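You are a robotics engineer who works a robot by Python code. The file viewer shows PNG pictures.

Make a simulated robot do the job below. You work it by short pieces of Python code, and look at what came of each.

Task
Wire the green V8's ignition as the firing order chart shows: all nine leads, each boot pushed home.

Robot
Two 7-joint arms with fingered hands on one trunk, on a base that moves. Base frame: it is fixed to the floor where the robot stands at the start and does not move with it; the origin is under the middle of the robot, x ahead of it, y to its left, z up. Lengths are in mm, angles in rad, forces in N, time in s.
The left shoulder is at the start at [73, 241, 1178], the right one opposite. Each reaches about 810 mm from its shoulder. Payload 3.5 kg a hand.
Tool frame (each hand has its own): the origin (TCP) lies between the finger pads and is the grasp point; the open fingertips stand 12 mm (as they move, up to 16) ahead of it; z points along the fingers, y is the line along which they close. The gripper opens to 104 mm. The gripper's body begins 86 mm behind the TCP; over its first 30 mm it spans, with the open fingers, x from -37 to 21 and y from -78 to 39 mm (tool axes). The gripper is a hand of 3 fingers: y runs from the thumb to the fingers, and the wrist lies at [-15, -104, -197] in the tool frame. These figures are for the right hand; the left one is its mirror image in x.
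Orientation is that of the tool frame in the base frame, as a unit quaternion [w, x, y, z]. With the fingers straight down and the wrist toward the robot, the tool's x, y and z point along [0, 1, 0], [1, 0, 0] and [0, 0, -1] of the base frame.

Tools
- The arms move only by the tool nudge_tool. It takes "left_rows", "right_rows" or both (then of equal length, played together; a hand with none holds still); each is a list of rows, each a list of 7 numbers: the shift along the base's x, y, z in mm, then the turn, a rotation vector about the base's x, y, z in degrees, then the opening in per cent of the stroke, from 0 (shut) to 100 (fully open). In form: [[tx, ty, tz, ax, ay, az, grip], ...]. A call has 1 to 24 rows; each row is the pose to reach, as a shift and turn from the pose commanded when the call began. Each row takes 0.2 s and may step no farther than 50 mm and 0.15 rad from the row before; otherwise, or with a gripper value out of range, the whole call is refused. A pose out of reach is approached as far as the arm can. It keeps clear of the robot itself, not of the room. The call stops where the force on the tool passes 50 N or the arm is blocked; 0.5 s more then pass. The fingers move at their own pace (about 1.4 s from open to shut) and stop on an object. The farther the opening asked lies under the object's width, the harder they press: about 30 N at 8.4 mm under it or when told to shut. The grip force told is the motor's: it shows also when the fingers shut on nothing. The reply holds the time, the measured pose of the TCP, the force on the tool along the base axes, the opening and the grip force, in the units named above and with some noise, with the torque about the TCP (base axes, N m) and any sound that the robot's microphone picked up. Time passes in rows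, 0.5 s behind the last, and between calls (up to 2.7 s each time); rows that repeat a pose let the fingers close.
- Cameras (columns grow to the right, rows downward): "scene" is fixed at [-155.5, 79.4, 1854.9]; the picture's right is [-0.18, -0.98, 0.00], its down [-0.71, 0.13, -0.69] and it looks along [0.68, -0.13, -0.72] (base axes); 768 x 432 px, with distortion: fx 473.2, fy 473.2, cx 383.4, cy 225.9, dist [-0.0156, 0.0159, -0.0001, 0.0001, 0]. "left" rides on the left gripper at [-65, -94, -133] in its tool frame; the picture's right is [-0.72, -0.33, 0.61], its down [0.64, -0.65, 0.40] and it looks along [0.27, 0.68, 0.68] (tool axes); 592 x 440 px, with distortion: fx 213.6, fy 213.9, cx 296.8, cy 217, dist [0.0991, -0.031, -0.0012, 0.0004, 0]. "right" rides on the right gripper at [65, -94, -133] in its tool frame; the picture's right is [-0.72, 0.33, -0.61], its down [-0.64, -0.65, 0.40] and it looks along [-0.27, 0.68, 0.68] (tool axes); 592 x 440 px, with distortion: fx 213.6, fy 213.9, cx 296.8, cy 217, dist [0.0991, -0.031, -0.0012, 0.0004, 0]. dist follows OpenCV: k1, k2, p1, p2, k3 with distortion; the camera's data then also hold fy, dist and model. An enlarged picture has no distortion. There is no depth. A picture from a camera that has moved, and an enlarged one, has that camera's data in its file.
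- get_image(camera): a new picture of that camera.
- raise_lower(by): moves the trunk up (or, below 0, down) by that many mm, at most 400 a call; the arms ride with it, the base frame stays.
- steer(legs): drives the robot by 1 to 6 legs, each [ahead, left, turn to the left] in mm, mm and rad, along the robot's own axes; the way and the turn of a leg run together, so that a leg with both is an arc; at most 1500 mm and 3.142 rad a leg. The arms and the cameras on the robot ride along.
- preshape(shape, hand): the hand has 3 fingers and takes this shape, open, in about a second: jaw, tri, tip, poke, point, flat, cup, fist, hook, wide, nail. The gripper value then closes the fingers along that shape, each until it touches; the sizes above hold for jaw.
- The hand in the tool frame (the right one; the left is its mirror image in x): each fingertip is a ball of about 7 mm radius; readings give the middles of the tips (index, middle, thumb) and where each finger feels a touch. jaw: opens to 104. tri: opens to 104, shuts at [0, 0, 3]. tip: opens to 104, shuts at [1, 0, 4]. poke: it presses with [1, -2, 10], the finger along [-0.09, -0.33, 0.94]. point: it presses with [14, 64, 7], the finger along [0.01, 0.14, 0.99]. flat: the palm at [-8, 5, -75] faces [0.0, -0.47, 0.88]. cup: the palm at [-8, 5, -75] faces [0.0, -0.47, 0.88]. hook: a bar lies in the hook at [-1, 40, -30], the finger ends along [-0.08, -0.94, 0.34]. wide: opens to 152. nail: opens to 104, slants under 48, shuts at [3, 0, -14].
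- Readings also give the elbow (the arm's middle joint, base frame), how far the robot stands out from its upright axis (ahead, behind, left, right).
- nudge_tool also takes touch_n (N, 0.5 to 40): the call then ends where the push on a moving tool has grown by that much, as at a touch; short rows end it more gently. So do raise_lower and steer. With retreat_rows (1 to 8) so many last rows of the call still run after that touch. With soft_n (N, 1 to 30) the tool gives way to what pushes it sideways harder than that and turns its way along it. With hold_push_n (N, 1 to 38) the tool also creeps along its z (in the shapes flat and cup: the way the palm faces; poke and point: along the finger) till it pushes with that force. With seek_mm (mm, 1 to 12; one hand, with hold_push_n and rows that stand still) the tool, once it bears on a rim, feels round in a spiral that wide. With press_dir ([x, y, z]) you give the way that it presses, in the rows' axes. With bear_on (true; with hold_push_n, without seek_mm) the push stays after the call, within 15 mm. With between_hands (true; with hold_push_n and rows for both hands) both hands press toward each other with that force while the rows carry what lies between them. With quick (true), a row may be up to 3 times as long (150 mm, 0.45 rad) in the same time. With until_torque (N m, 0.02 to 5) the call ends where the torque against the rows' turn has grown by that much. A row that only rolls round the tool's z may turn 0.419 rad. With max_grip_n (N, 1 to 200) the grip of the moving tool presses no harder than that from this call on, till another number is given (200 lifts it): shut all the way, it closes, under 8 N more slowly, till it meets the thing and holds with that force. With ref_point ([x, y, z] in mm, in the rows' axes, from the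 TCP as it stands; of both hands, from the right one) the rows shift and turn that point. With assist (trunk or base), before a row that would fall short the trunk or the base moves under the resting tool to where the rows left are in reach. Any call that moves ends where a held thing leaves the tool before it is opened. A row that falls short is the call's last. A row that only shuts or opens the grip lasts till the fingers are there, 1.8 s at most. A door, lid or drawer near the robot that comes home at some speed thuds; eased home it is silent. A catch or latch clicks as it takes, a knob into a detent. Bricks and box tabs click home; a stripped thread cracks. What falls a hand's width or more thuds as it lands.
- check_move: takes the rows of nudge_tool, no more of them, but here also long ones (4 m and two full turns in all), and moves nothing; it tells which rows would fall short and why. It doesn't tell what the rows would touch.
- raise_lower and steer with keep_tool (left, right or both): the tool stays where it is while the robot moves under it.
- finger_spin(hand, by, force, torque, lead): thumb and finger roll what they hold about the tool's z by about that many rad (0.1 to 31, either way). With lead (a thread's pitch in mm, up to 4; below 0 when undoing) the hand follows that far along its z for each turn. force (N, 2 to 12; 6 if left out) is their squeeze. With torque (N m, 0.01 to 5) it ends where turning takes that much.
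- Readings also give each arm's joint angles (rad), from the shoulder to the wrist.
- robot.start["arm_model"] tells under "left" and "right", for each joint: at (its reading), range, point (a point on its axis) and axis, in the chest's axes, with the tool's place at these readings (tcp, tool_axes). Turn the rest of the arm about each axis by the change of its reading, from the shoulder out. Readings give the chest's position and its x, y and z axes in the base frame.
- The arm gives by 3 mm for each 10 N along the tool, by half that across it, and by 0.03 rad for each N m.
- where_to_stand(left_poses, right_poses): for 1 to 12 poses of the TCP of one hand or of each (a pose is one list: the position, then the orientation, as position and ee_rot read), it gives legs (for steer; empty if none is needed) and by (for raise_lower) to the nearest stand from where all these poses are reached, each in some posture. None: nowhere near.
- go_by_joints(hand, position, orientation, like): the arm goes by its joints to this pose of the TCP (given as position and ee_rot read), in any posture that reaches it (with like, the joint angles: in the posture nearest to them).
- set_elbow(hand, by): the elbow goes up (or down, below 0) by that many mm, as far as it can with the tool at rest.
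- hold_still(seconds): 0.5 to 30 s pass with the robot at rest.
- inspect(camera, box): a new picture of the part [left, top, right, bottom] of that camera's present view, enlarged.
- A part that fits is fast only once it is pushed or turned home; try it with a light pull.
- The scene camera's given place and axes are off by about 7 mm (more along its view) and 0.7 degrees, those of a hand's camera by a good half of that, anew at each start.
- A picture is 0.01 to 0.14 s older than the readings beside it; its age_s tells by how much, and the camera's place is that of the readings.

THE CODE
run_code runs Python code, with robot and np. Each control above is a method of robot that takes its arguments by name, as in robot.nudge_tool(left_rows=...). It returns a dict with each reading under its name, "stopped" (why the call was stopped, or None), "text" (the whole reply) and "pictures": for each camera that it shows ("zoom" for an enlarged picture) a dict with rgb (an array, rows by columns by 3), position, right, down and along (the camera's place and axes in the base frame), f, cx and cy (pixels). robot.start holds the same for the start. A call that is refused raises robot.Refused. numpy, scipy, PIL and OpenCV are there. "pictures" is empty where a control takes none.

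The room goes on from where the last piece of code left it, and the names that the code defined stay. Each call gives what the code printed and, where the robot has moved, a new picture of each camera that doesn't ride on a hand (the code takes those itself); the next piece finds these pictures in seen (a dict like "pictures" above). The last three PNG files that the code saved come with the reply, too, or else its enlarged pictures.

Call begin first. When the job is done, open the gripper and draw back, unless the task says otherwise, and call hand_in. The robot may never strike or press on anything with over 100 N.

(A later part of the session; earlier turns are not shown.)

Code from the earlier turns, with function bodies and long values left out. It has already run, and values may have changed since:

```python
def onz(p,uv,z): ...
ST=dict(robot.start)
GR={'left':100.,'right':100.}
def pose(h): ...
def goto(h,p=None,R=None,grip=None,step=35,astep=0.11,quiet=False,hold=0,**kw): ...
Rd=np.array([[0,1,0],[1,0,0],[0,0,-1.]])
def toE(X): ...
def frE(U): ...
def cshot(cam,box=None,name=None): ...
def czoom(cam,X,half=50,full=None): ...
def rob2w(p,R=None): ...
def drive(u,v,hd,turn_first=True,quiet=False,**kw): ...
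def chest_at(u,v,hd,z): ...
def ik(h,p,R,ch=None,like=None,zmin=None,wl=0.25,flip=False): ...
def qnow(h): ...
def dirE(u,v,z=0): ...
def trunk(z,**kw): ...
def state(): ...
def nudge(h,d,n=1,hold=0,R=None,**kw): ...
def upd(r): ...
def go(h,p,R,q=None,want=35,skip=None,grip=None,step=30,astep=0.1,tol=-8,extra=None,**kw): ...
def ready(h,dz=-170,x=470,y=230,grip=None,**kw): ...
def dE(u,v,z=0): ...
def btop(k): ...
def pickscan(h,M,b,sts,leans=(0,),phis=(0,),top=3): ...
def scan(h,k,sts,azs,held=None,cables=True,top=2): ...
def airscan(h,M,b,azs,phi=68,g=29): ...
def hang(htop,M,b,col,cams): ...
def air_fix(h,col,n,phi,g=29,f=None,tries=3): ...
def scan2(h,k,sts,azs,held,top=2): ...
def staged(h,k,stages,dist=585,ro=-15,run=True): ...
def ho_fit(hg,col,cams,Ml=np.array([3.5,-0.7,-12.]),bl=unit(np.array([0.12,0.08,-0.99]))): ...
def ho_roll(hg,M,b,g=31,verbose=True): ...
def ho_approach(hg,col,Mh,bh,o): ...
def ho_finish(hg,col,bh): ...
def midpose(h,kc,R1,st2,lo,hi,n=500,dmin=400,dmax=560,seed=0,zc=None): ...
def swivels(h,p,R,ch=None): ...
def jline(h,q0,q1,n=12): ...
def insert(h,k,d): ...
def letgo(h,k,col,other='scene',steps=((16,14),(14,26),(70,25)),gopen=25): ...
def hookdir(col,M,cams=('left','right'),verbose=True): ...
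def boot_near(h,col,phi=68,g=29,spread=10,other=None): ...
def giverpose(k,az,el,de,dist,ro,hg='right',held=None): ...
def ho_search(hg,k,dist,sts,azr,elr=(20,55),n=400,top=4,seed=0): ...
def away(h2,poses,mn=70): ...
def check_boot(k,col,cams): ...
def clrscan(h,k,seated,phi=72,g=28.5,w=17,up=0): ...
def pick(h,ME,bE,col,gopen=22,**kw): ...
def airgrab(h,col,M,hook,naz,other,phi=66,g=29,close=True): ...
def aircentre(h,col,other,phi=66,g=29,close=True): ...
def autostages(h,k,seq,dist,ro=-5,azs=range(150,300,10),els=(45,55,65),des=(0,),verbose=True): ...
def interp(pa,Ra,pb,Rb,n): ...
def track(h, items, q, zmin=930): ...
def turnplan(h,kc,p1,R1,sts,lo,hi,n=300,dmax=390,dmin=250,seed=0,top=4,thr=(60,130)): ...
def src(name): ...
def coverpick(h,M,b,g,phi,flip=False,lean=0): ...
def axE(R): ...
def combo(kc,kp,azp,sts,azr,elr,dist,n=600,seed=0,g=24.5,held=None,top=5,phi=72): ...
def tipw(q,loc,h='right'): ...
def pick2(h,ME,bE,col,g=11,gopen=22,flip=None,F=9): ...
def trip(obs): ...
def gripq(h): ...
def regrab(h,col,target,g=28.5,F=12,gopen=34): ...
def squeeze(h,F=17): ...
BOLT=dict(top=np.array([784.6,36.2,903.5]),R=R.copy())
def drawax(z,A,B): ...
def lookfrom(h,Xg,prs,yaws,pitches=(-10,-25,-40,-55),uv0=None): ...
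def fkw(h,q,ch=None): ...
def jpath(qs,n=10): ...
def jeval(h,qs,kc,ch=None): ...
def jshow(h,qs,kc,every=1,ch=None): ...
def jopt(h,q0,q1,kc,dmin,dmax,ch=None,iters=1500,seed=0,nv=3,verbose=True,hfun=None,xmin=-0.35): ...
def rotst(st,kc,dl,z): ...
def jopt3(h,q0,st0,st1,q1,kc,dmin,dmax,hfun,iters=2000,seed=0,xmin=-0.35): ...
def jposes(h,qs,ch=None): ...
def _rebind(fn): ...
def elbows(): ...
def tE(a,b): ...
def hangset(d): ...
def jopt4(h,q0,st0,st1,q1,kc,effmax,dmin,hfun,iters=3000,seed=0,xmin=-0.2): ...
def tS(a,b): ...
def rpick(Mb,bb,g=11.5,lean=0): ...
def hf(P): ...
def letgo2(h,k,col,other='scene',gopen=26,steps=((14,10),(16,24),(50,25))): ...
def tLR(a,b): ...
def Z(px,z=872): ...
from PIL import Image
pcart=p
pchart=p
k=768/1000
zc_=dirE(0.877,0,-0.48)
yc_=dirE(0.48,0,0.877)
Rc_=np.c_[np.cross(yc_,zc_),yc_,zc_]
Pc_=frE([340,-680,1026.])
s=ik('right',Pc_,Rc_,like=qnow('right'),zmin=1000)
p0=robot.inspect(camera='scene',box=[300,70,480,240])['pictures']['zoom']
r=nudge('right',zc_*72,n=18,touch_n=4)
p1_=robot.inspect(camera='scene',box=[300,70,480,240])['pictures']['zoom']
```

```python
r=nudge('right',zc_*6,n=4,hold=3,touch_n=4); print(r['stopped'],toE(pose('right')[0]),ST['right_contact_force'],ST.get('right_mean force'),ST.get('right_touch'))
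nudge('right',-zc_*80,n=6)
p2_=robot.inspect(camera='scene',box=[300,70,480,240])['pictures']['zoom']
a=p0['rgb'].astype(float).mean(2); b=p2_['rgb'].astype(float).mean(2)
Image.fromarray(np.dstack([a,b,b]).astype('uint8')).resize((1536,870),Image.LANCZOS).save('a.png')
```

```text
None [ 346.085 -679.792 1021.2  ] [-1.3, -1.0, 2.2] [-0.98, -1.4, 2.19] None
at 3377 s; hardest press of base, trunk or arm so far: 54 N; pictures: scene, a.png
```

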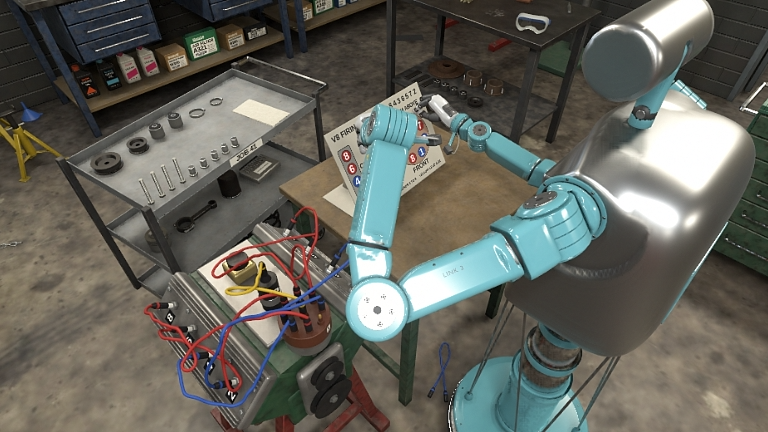

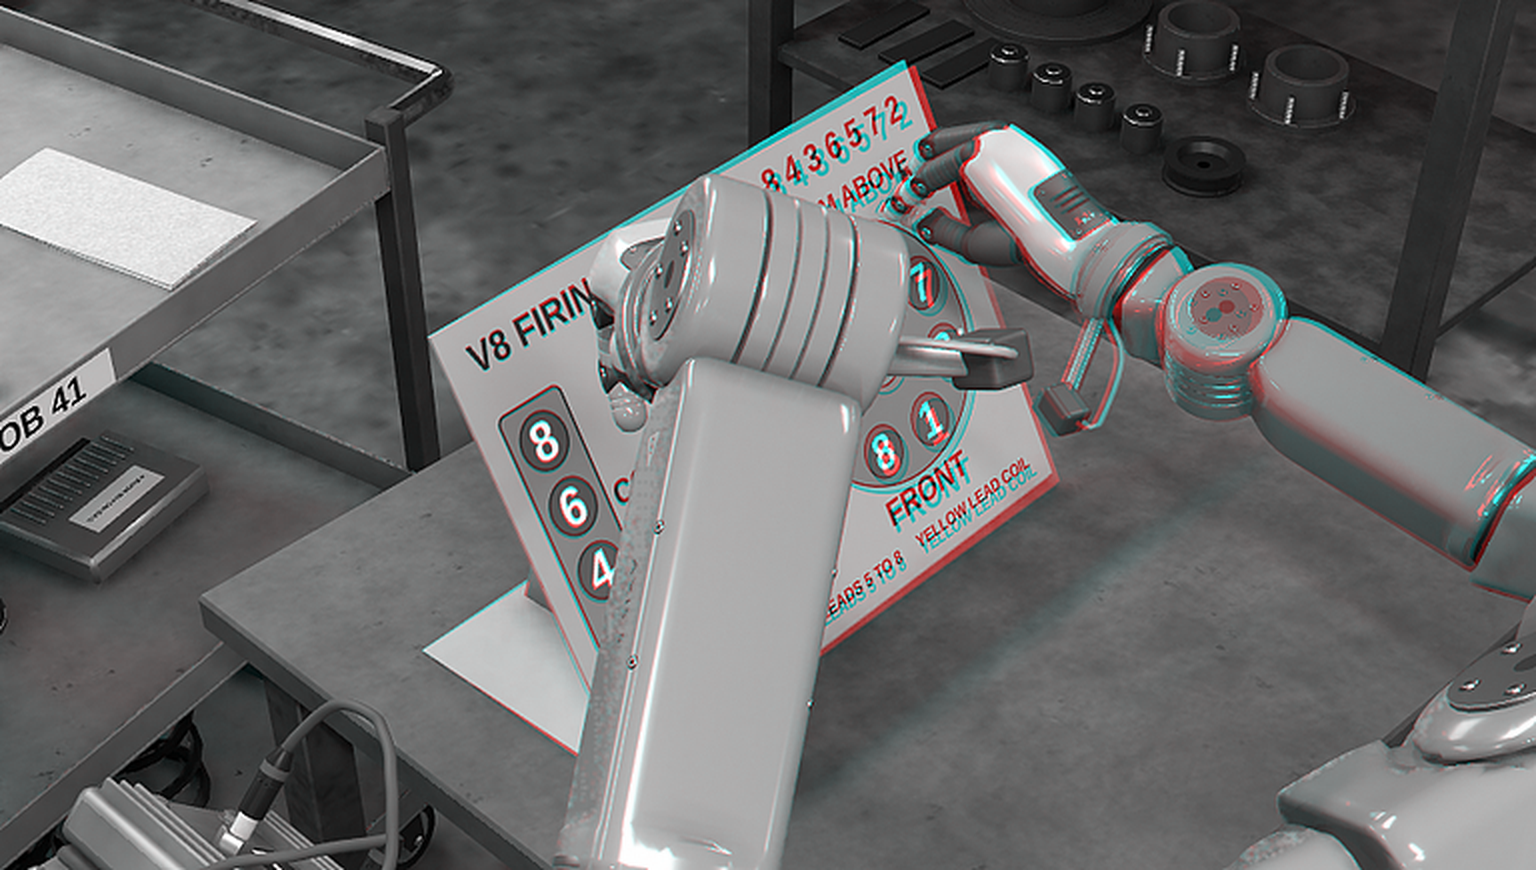

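```python
CHART_HOME=dict(bl=(209,-358),br=(222,-772),tl=(354,-348,1065),tr=(363,-758,1065),pic=pchart)
k=768/1400
for n,px,z_ in [('post nr',(1172,162),900),('handle nr',(1215,135),900),('post nl',(535,598),900),('post fr',(870,52),900)]:
    print(n,toE(onz(pcart,np.array(px)*k,z_)).round())
GR['right']=25
nudge('right',dE(-120,0,60),n=5)
trunk(1465); ready('right'); ready('left')
drive(-680,-520,0); drive(-620,-1300,0); drive(250,-1330,0); drive(300,-1290,90)
state(); elbows()
```

```text
post nr [ 788. -640.  900.]
handle nr [ 799. -705.  900.]
post nl [628. 114. 900.]
post fr [1206. -546.  900.]
  * hardest press of base, trunk or arm so far 54 N
  * stops so far 2, the hardest at 52 N
stance [-681.409 -525.699    0.977] stop None t 3392.2 [('hardest press of base, trunk or arm so far', '54 N'), ('stops so far', '2, the hardest at 52 N')]
stance [ -623.357 -1298.737     0.519] stop None t 3397.1 [('hardest press of base, trunk or arm so far', '54 N'), ('stops so far', '2, the hardest at 52 N')]
stance [  256.727 -1329.724     0.118] stop None t 3402.0 [('hardest press of base, trunk or arm so far', '54 N'), ('stops so far', '2, the hardest at 52 N')]
stance [  298.922 -1288.55     90.531] stop None t 3407.5 [('hardest press of base, trunk or arm so far', '54 N'), ('stops so far', '2, the hardest at 52 N')]
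t 3408 stance [  299. -1289.    91.] chest z 1463.6
  L E [  65.4 -825.5 1294.4] F [-0.6, -1.1, 0.4] w 27.6 gf 0.0 q [ 0.7   1.   -0.52  2.18  0.96 -1.18  0.43]
  R E [ 523.7 -819.8 1294.4] F [0.2, -0.2, -0.4] w 27.1 gf 0.0 q [ 1.1   1.2  -1.04  2.19  1.   -0.94  0.61]
elbows [ -187. -1140.  1345.] [  814. -1130.  1417.]
at 3408 s; hardest press of base, trunk or arm so far: 54 N; pictures: scene
```

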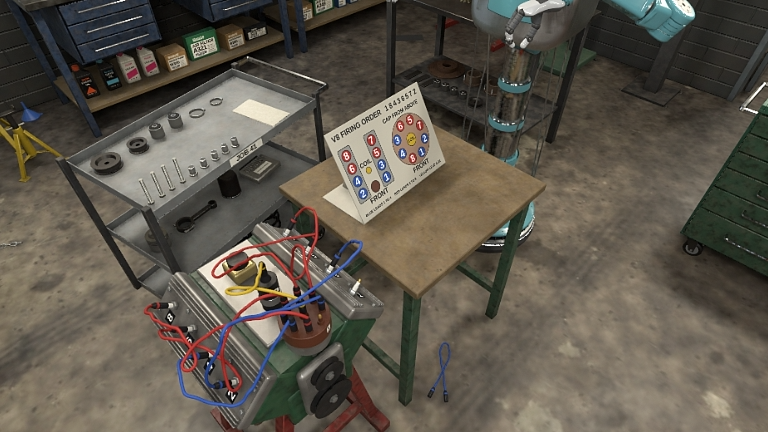

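```python
trunk(1290)
goto('right',frE([470,-860,1020]),None,quiet=True)
state(); elbows()
pl=robot.get_image(camera='left')['pictures']['left']; pr=robot.get_image(camera='right')['pictures']['right']
Image.fromarray(pl['rgb']).resize((1184,880),Image.LANCZOS).save('a.png')
Image.fromarray(pr['rgb']).resize((1184,880),Image.LANCZOS).save('b.png')
```

```text
* hardest press of base, trunk or arm so far 54 N
  * stops so far 2, the hardest at 52 N
t 3411 stance [  299. -1288.    91.] chest z 1290.0
  L E [  66.1 -824.3 1119.9] F [-0.2, -0.5, -0.8] w 27.6 gf 0.0 q [ 0.69  1.02 -0.45  2.26  0.95 -1.21  0.46]
  R E [ 470.2 -859.2 1018.7] F [0.7, 0.4, 0.4] w 27.1 gf 0.1 q [ 0.56  1.01 -0.79  2.37  0.48 -1.05  0.76]
elbows [ -190. -1130.  1164.] [  783. -1134.  1144.]
at 3411 s; hardest press of base, trunk or arm so far: 54 N; pictures: scene, a.png, b.png
```

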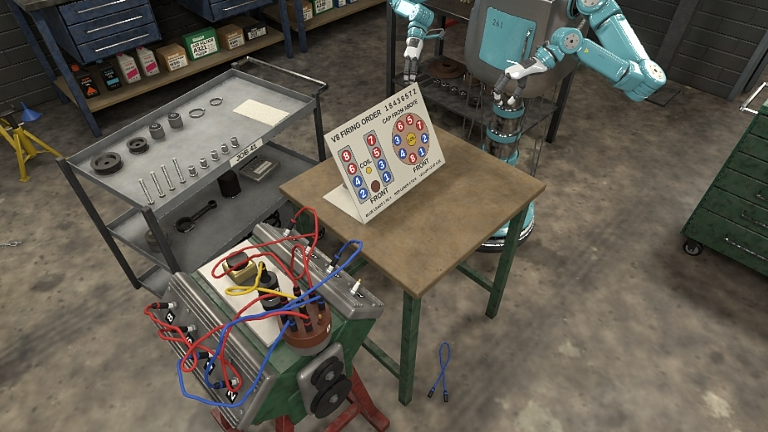

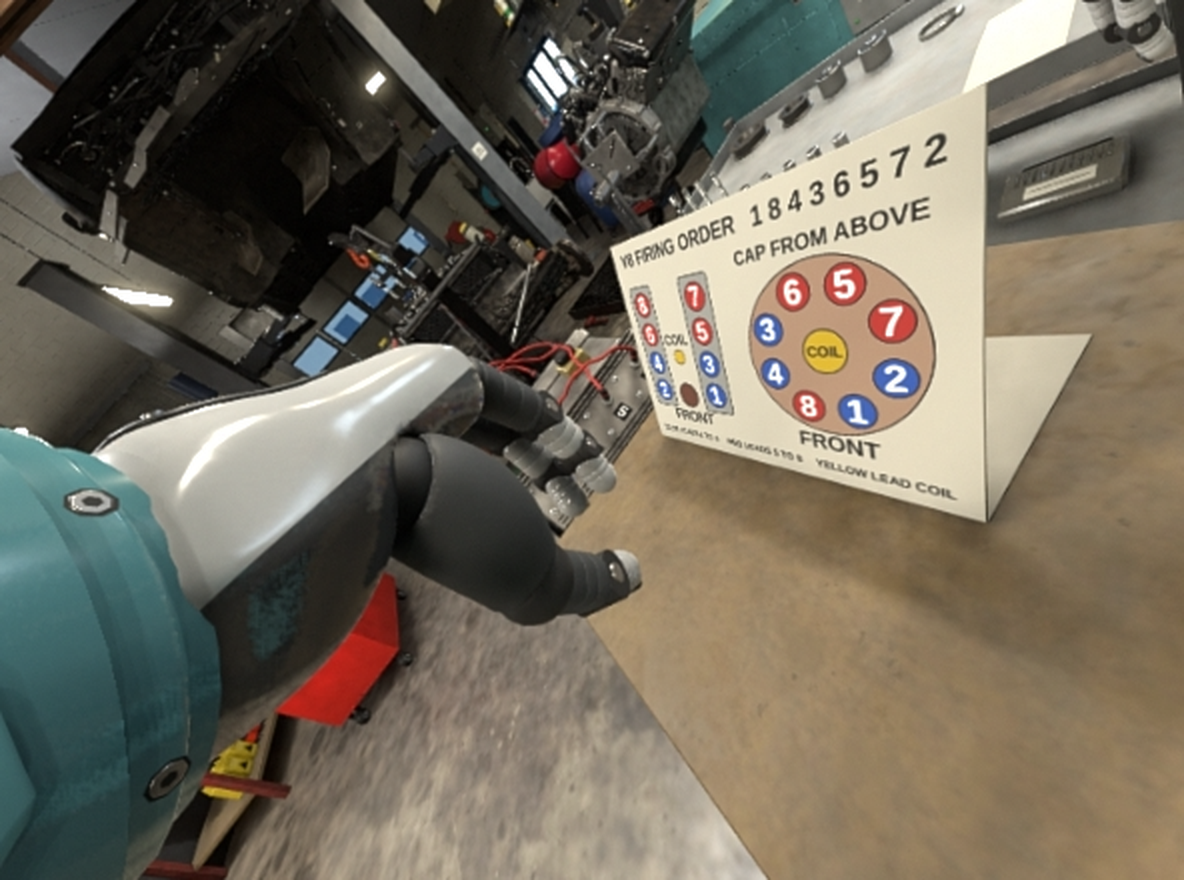

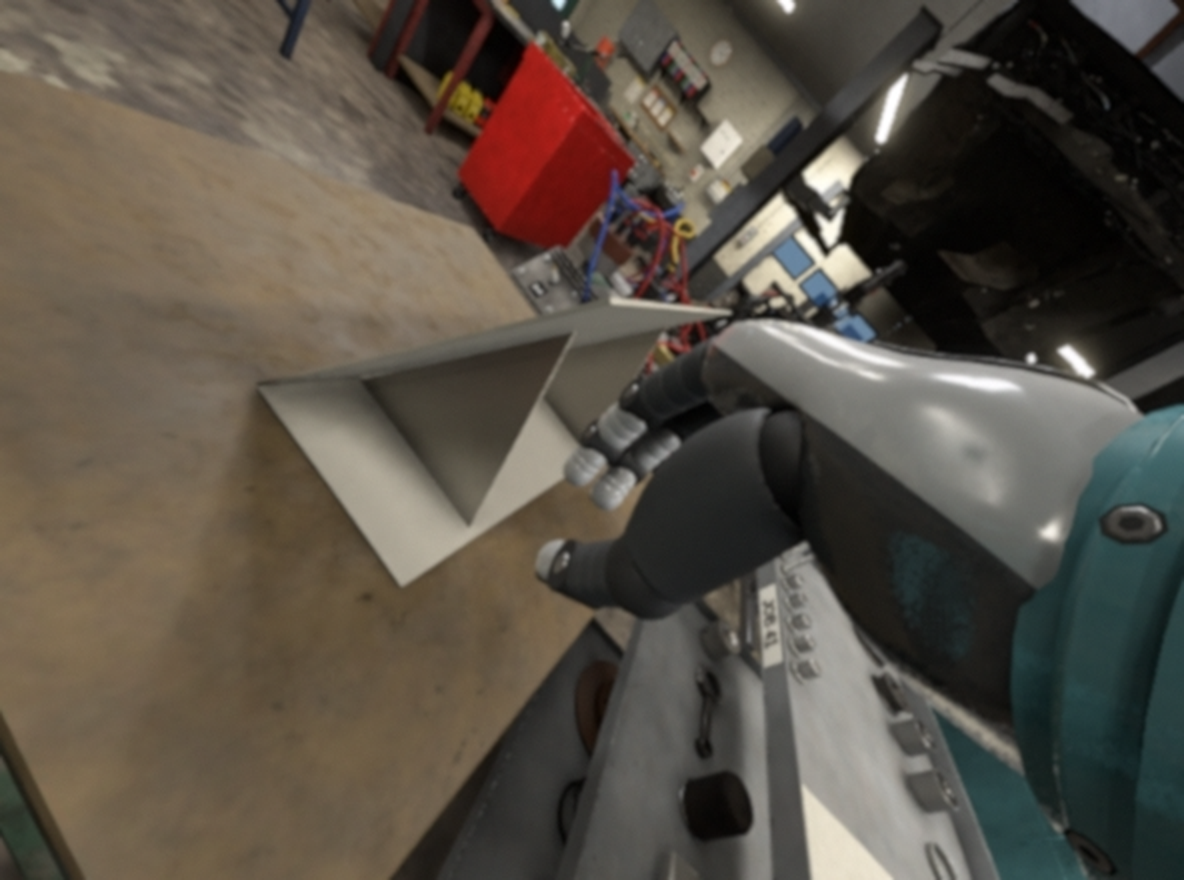

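```python
goto('right',frE([520,-800,1000]),None,quiet=True)
pr=robot.get_image(camera='right')['pictures']['right']
Image.fromarray(pr['rgb']).resize((1184,880),Image.LANCZOS).save('b.png')
za=czoom('right',frE([330,-640,880]),half=115); Image.fromarray(za['rgb']).resize((1184,888),Image.LANCZOS).save('a.png')
zb=czoom('left',frE([240,-770,802]),half=30); Image.fromarray(zb['rgb']).resize((1184,888),Image.LANCZOS).save('c.png')
```

```text
at 3412 s; hardest press of base, trunk or arm so far: 54 N; pictures: scene, b.png, a.png, c.png
```

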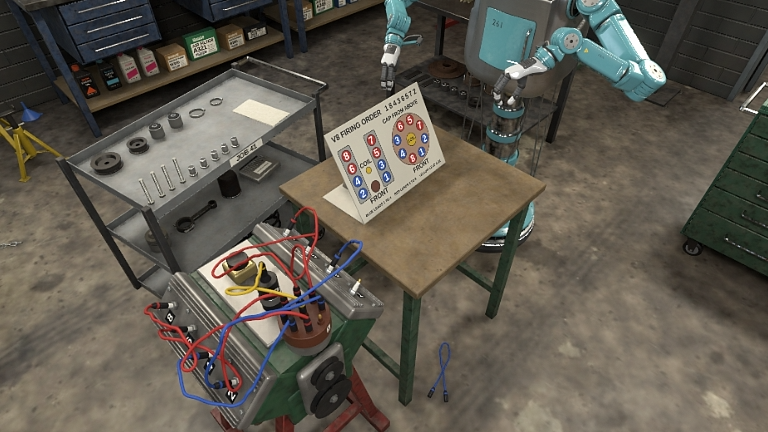

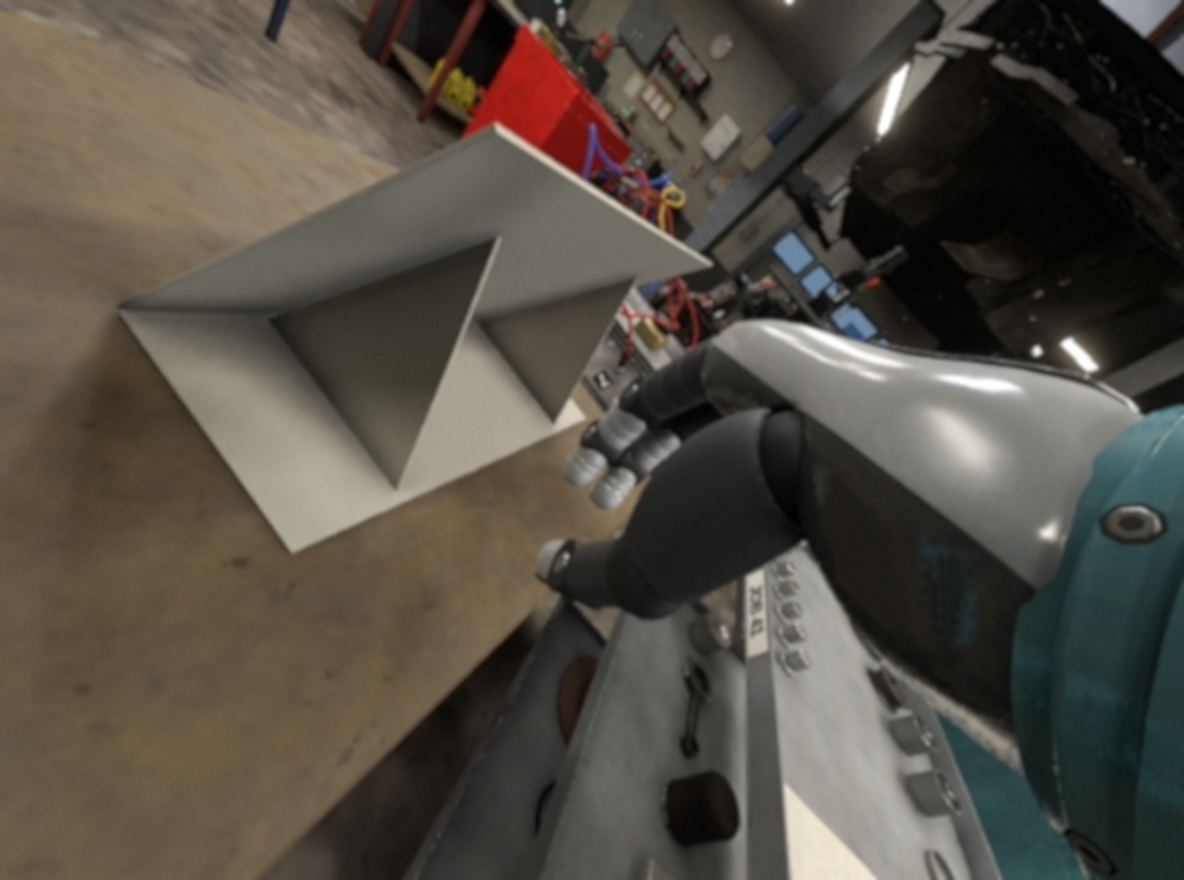

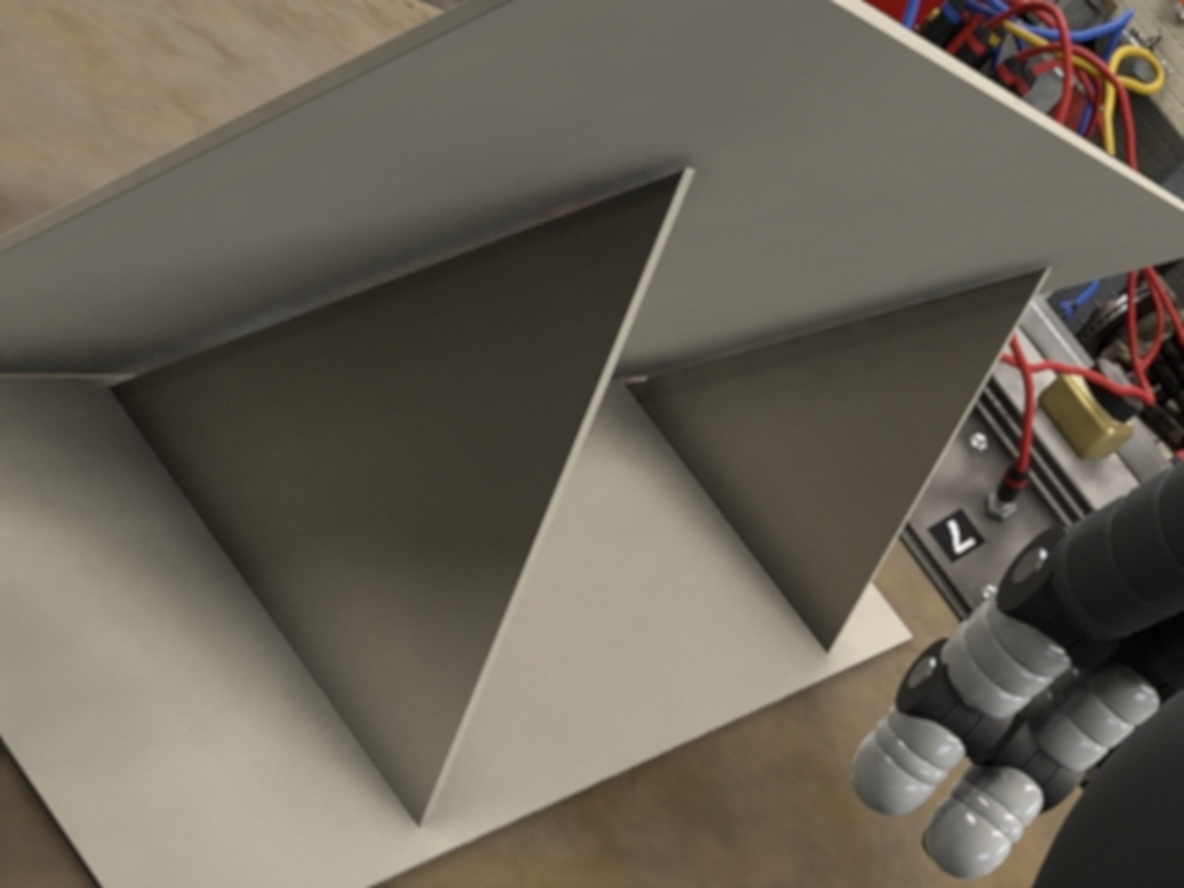

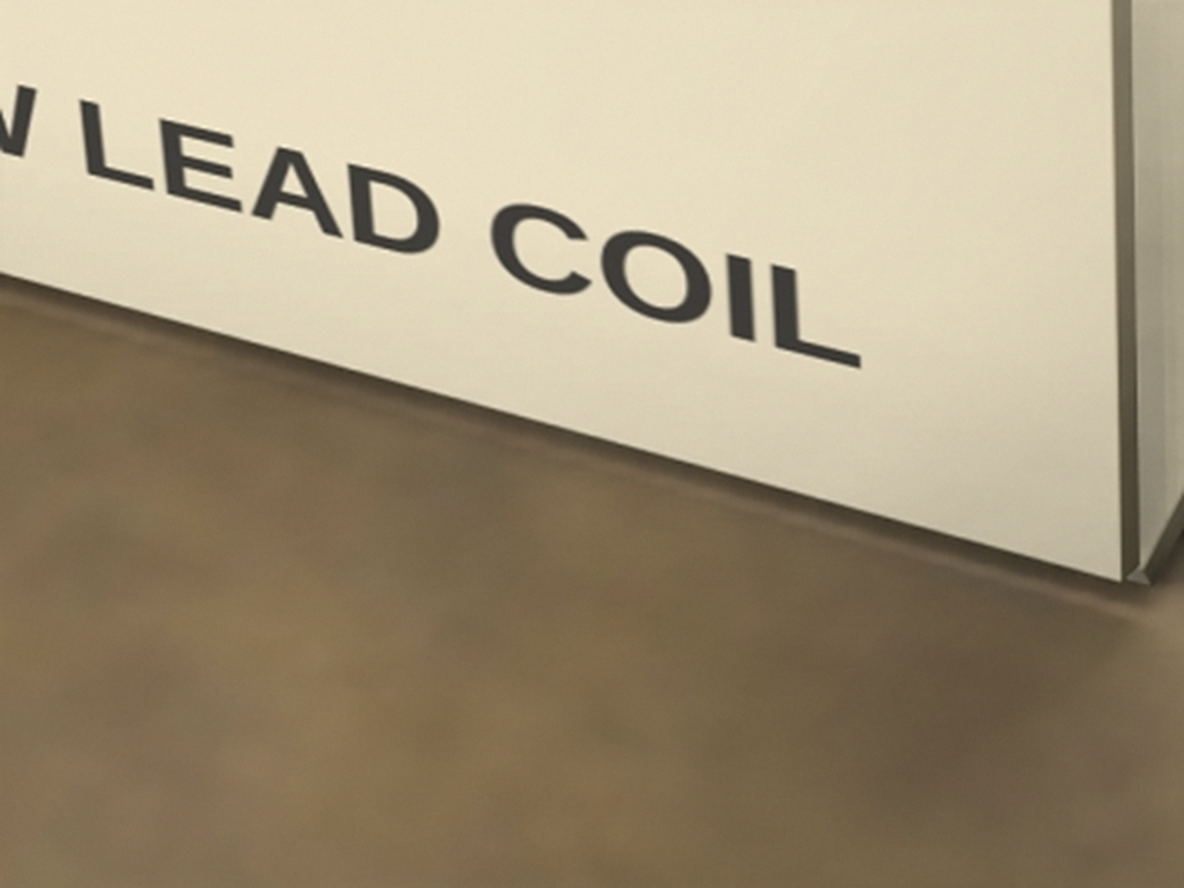

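```python
for n,px in dict(fr=(121,308),rr=(293,553),rl=(585,418),g1r=(396,488),g1f=(272,318),g2r=(555,421),g2f=(482,322)).items():
    print(n,toE(onz(pr,np.array(px)/2,802.7)).round(1))
print('tr',tLR((986,84),(497,124)),'tl',tLR((611,248),(710,264)),'br',tLR((986,521),(121,308)),'rr',tLR((1091,335),(293,553)))
print(zb['f'],np.linalg.norm(zb['position']-frE([228,-772,802])))
print(src('both'))
```

```text
fr [ 239.3 -809.   802.7]
rr [ 432.6 -800.   802.7]
rl [ 408.8 -389.1  802.7]
g1r [ 414.6 -716.9  802.7]
g1f [ 241.4 -725.2  802.7]
g2r [ 399.3 -462.5  802.7]
g2f [ 230.5 -468.7  802.7]
tr [ 384. -796. 1062.] tl [ 365. -380. 1059.] br [ 237. -806.  801.] rr [ 430. -794.  793.]
2180.7 493.28957427187464
None
at 3412 s; hardest press of base, trunk or arm so far: 54 N; pictures: none, as the robot has not moved
```

```python
trunk(1200)
y=dirE(-0.5,0.866,0); z=np.array([0,0,-1.]); Rp_=np.c_[np.cross(y,z),y,z]
goto('right',frE([440,-850,900]),Rp_,grip=0,quiet=True)
elbows()
def probe(h,E_,R,z0=835,zend=800):
    goto(h,frE([E_[0],E_[1],z0]),R,quiet=True,touch_n=2.5)
    if ST['stopped']: print('early',toE(pose(h)[0])); return
    r=nudge(h,[0,0,-(z0-822)],n=3,touch_n=2.5)
    if r['stopped']: print('early2',toE(pose(h)[0])); nudge(h,[0,0,15],n=2); return
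    r=nudge(h,[0,0,-14],n=24,touch_n=2.5)
    r=nudge(h,[0,0,-1.0],n=1,hold=4)
    print(E_,toE(pose(h)[0]).round(1),ST[h+'_mean force'])
    nudge(h,[0,0,22],n=3)
probe('right',(415,-835),Rp_); probe('right',(412,-772),Rp_)
```

```text
* hardest press of base, trunk or arm so far 54 N
  * stops so far 2, the hardest at 52 N
elbows [ -198. -1124.  1079.] [  728. -1070.  1007.]
(415, -835) [ 415.  -834.1  811.4] [0.52, 0.55, 2.56]
(412, -772) [ 414.1 -771.9  814.5] [0.1, 0.01, 1.99]
at 3436 s; hardest press of base, trunk or arm so far: 54 N; pictures: scene
```

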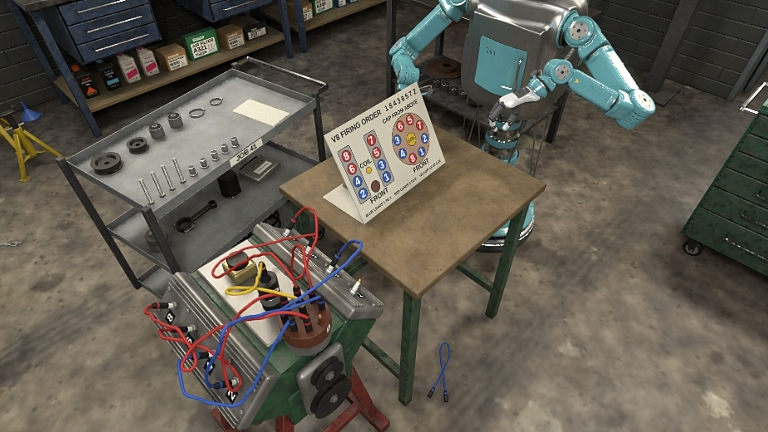

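```python
goto('right',frE([470,-880,900]),None,quiet=True); goto('right',frE([520,-850,1000]),rob2w([0,0,0],Rd)[1],grip=25,quiet=True)
psc=cshot('scene',[300,70,480,240]); Image.fromarray(psc['rgb']).resize((1536,870),Image.LANCZOS).save('a.png')
CH_TR=np.array([384,-796,1061.]); CH_TL=np.array([365,-380,1061.]); CH_FR=np.array([238,-807,802.])
wv=(CH_TL-CH_TR)/np.linalg.norm(CH_TL-CH_TR); sv=CH_FR-CH_TR; sv-=wv*(sv@wv); print(np.linalg.norm(sv)); sv/=np.linalg.norm(sv); nv=np.cross(sv,wv); print(wv,sv,nv)
zc_=dirE(*sv); yc_=dirE(*nv); Rch=np.c_[np.cross(yc_,zc_),yc_,zc_]
Tm=(CH_TL+CH_TR)/2
for st in [(100,-1240,10),(150,-1240,30),(200,-1240,45),(50,-1240,0),(0,-1240,15)]:
  for cz in (1280,1380,1465):
    ch=chest_at(*st,cz); o=[]
    for P in (Tm+sv*70,Tm-sv*40,Tm+sv*70+[0,0,120]):
        s=ik('left',frE(P),Rch,ch=ch,zmin=1100)
        o.append(None if s is None else (round(s['score'],2),toE(s['elbow']).round().tolist()))
    print(st,cz,o)
```

```text
297.48827736416956
[-0.046  0.999  0.   ] [-0.491 -0.022 -0.871] [ 0.87   0.04  -0.492]
(100, -1240, 10) 1280 [(np.float64(0.42), [97.0, -701.0, 1203.0]), (np.float64(0.4), [152.0, -701.0, 1342.0]), (np.float64(0.4), [94.0, -695.0, 1322.0])]
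(100, -1240, 10) 1380 [(np.float64(0.44), [123.0, -744.0, 1218.0]), (np.float64(0.43), [158.0, -712.0, 1308.0]), (np.float64(0.42), [96.0, -701.0, 1323.0])]
(100, -1240, 10) 1465 [(np.float64(0.44), [165.0, -782.0, 1273.0]), (np.float64(0.45), [194.0, -761.0, 1318.0]), (np.float64(0.43), [112.0, -728.0, 1335.0])]
(150, -1240, 30) 1280 [(np.float64(0.44), [103.0, -714.0, 1206.0]), (np.float64(0.41), [161.0, -717.0, 1292.0]), (np.float64(0.38), [100.0, -707.0, 1316.0])]
(150, -1240, 30) 1380 [(np.float64(0.45), [135.0, -757.0, 1247.0]), (np.float64(0.32), [181.0, -747.0, 1330.0]), (np.float64(0.44), [109.0, -724.0, 1329.0])]
(150, -1240, 30) 1465 [None, None, (np.float64(0.45), [136.0, -760.0, 1341.0])]
(200, -1240, 45) 1280 [(np.float64(0.45), [123.0, -744.0, 1213.0]), (np.float64(0.23), [197.0, -761.0, 1280.0]), (np.float64(0.41), [120.0, -738.0, 1313.0])]
(200, -1240, 45) 1380 [(np.float64(-0.02), [185.0, -793.0, 1291.0]), None, (np.float64(0.39), [140.0, -764.0, 1333.0])]
(200, -1240, 45) 1465 [None, None, (np.float64(-0.0), [181.0, -795.0, 1393.0])]
(50, -1240, 0) 1280 [(np.float64(0.42), [98.0, -705.0, 1207.0]), (np.float64(0.41), [152.0, -702.0, 1308.0]), (np.float64(0.4), [97.0, -698.0, 1310.0])]
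(50, -1240, 0) 1380 [(np.float64(0.44), [123.0, -745.0, 1222.0]), (np.float64(0.43), [162.0, -719.0, 1302.0]), (np.float64(0.42), [97.0, -702.0, 1325.0])]
(50, -1240, 0) 1465 [(np.float64(0.39), [179.0, -794.0, 1271.0]), (np.float64(0.41), [208.0, -775.0, 1314.0]), (np.float64(0.43), [111.0, -728.0, 1337.0])]
(0, -1240, 15) 1280 [(np.float64(0.44), [112.0, -728.0, 1208.0]), None, (np.float64(0.38), [108.0, -719.0, 1315.0])]
(0, -1240, 15) 1380 [None, None, (np.float64(0.23), [137.0, -759.0, 1315.0])]
(0, -1240, 15) 1465 [None, None, None]
at 3439 s; hardest press of base, trunk or arm so far: 54 N; pictures: scene, a.png
```

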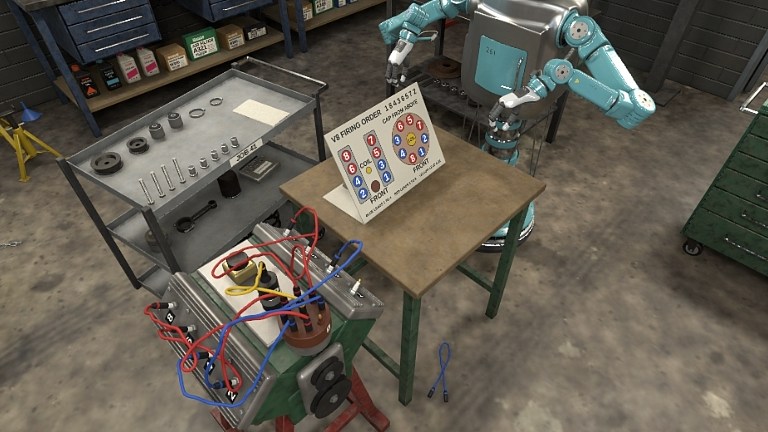

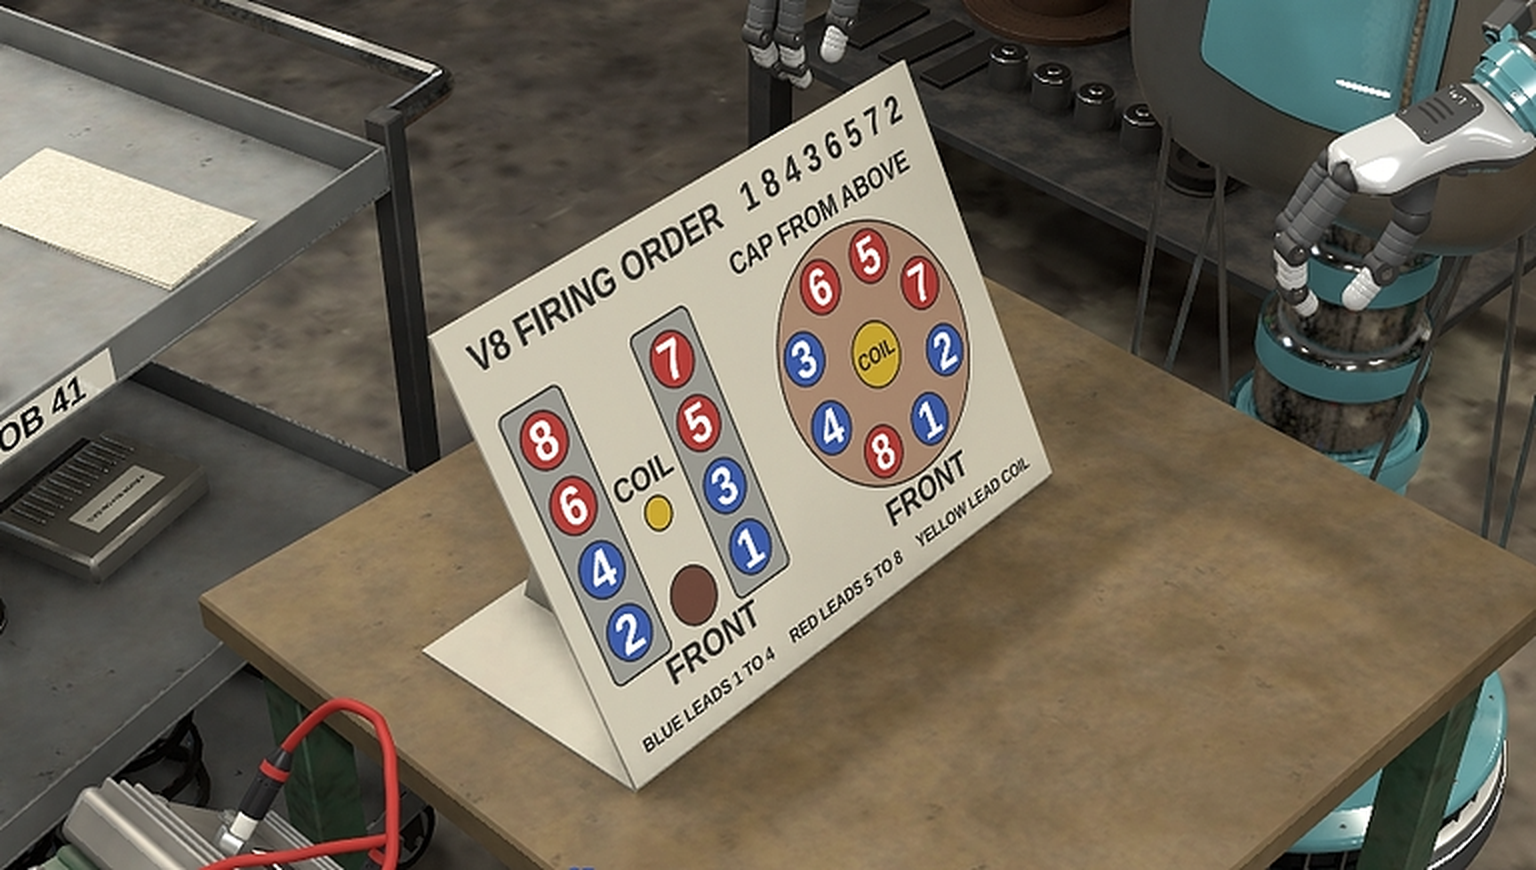

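```python
trunk(1400); ready('right'); ready('left')
drive(100,-1290,10); drive(100,-1240,10)
trunk(1350)
upd(robot.preshape(shape='tri',hand='left')); GR['left']=35
go('left',frE(Tm-sv*35),Rch,grip=35)
state(); elbows()
pl=cshot('left'); Image.fromarray(pl['rgb']).resize((1184,880),Image.LANCZOS).save('a.png')
psc=cshot('scene',[300,50,480,220]); Image.fromarray(psc['rgb']).resize((1536,870),Image.LANCZOS).save('b.png')
```

```text
* hardest press of base, trunk or arm so far 54 N
  * stops so far 2, the hardest at 52 N
stance [  101.986 -1294.184    10.259] stop None t 3449.6 [('hardest press of base, trunk or arm so far', '54 N'), ('stops so far', '2, the hardest at 52 N')]
stance [   99.36  -1234.379    10.03 ] stop None t 3451.2 [('hardest press of base, trunk or arm so far', '54 N'), ('stops so far', '2, the hardest at 52 N')]
  * hardest press of base, trunk or arm so far 54 N
  * stops so far 2, the hardest at 52 N
t 3457 stance [   99. -1234.    10.] chest z 1350.1
  L E [ 391.  -586.7 1089.1] F [0.6, 0.2, 0.4] w 37.4 gf 0.0 q [ 0.87  1.18 -0.54  1.12  1.23 -1.61 -0.36]
  R E [  601.2 -1381.7  1179.8] F [0.1, 0.7, 0.8] w 24.7 gf 0.0 q [ 0.64  0.94 -0.38  2.22  0.94 -1.27  0.4 ]
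elbows [ 154. -707. 1280.] [  341. -1677.  1211.]
at 3457 s; hardest press of base, trunk or arm so far: 54 N; pictures: scene, a.png, b.png
```

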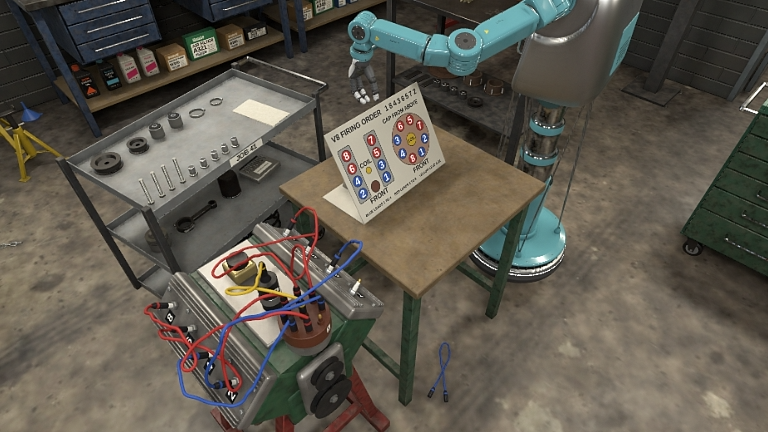

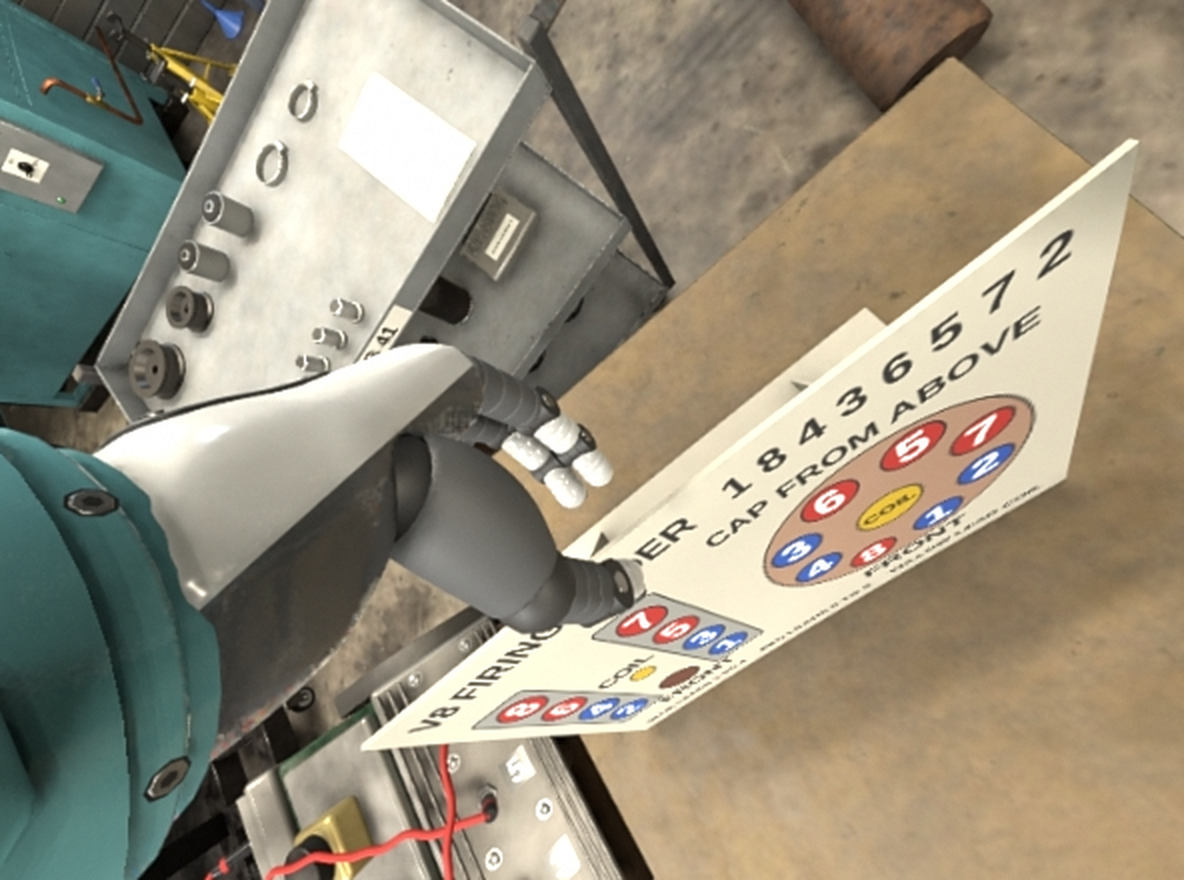

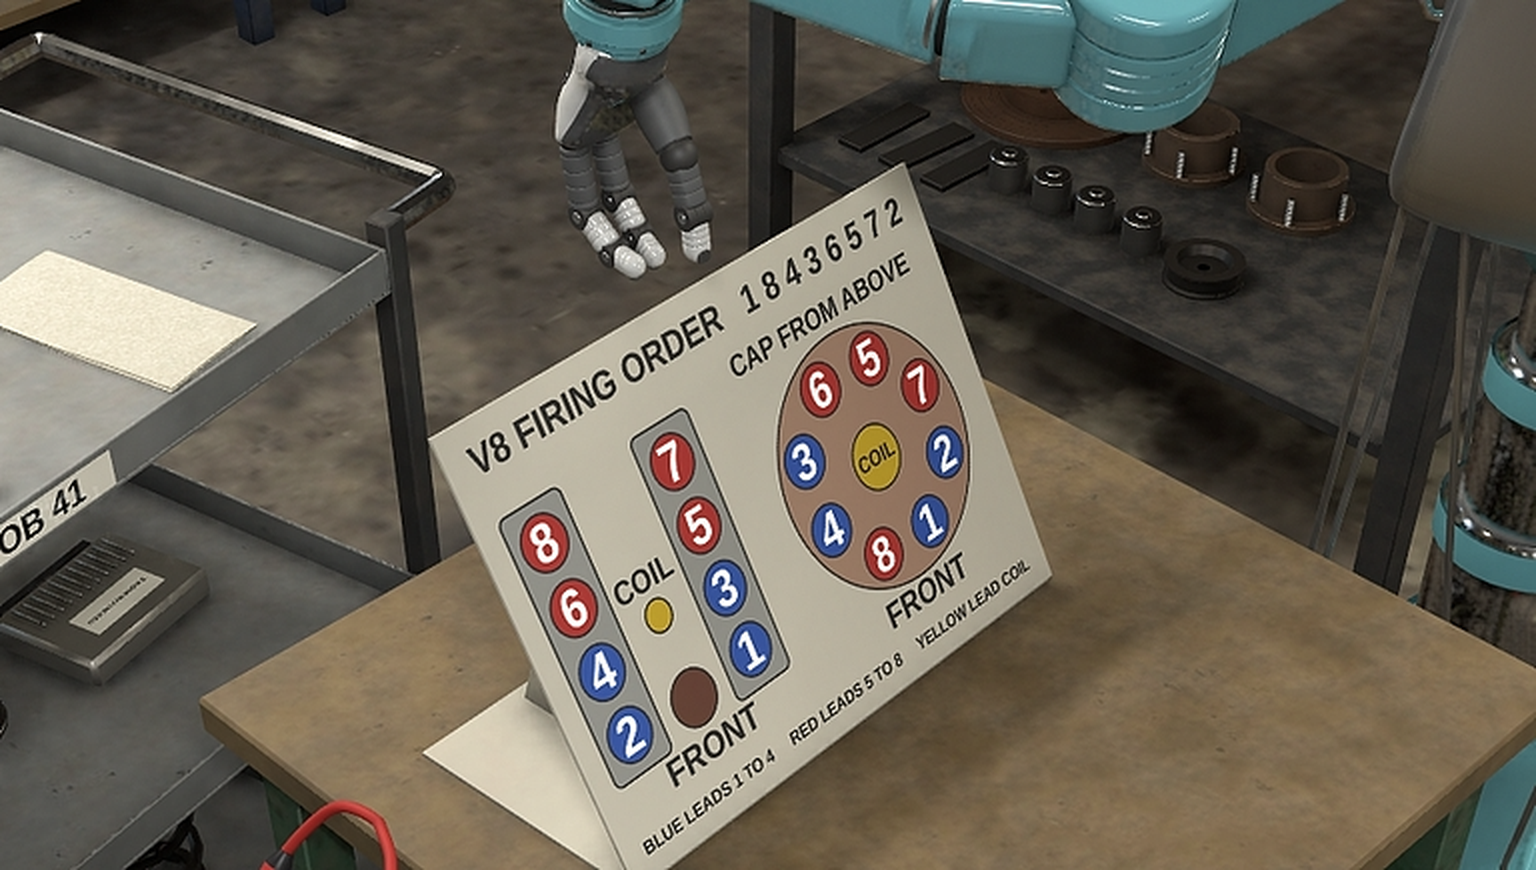

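```python
def h2(px): return (np.array(px)+.5)/2-.5
TRw=trip([(pl,h2((1136,143))),(psc,h2((904,163)))]); TLw=trip([(pl,h2((362,745))),(psc,h2((429,439)))]); BRw=trip([(pl,h2((1066,477))),(psc,h2((1052,576)))])
BLw=onz(pl,h2((646,729)),804)
for X in (TRw,TLw,BRw,BLw): print(toE(X).round(1))
p,R=pose('left')
for X in (TRw,TLw,BRw,BLw): print((R.T@(X-p)).round(1))
```

```text
[ 391.9 -799.3 1066.8]
[ 372.8 -382.5 1064.6]
[ 243.1 -808.5  806.3]
[ 220.1 -388.5  804. ]
[-212.3    3.2   24.4]
[204.9   4.4  25. ]
[-213.9    1.   324.5]
[206.8  -0.9 327.1]
at 3457 s; hardest press of base, trunk or arm so far: 54 N; pictures: none, as the robot has not moved
```

```python
p,R=pose('left')
nudge('left',R@[-3.5,4,0],n=2)
nudge('left',R@[0,0,50],n=6,touch_n=2); print(ST['stopped'])
GR['left']=16
nudge('left',[0,0,0],n=1,hold=2)
print(ST['left_fingertips'],ST['left_contact_force'])
r=nudge('left',R@[0,0,60],n=20,touch_n=2); print(r['stopped'])
p2,R2=pose('left'); print(R.T@(p2-p),ST['left_contact_force'],ST['left_wrist_torque'])
psc=cshot('scene',[350,70,420,130]); Image.fromarray(psc['rgb']).resize((1536,870),Image.LANCZOS).save('b.png')
pl=cshot('left'); Image.fromarray(pl['rgb']).resize((1184,880),Image.LANCZOS).save('a.png')
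```

```text
None
[[-7.9, 11.4, 3.4], [9.3, 13.1, 3.7], [0.2, -12.4, 2.5]] [0.5, -0.4, -0.6]
None
[ -4.695   3.494 108.327] [0.1, 0.0, -0.1] [-0.01, 0.0, 0.03]
at 3466 s; hardest press of base, trunk or arm so far: 54 N; pictures: scene, b.png, a.png
```

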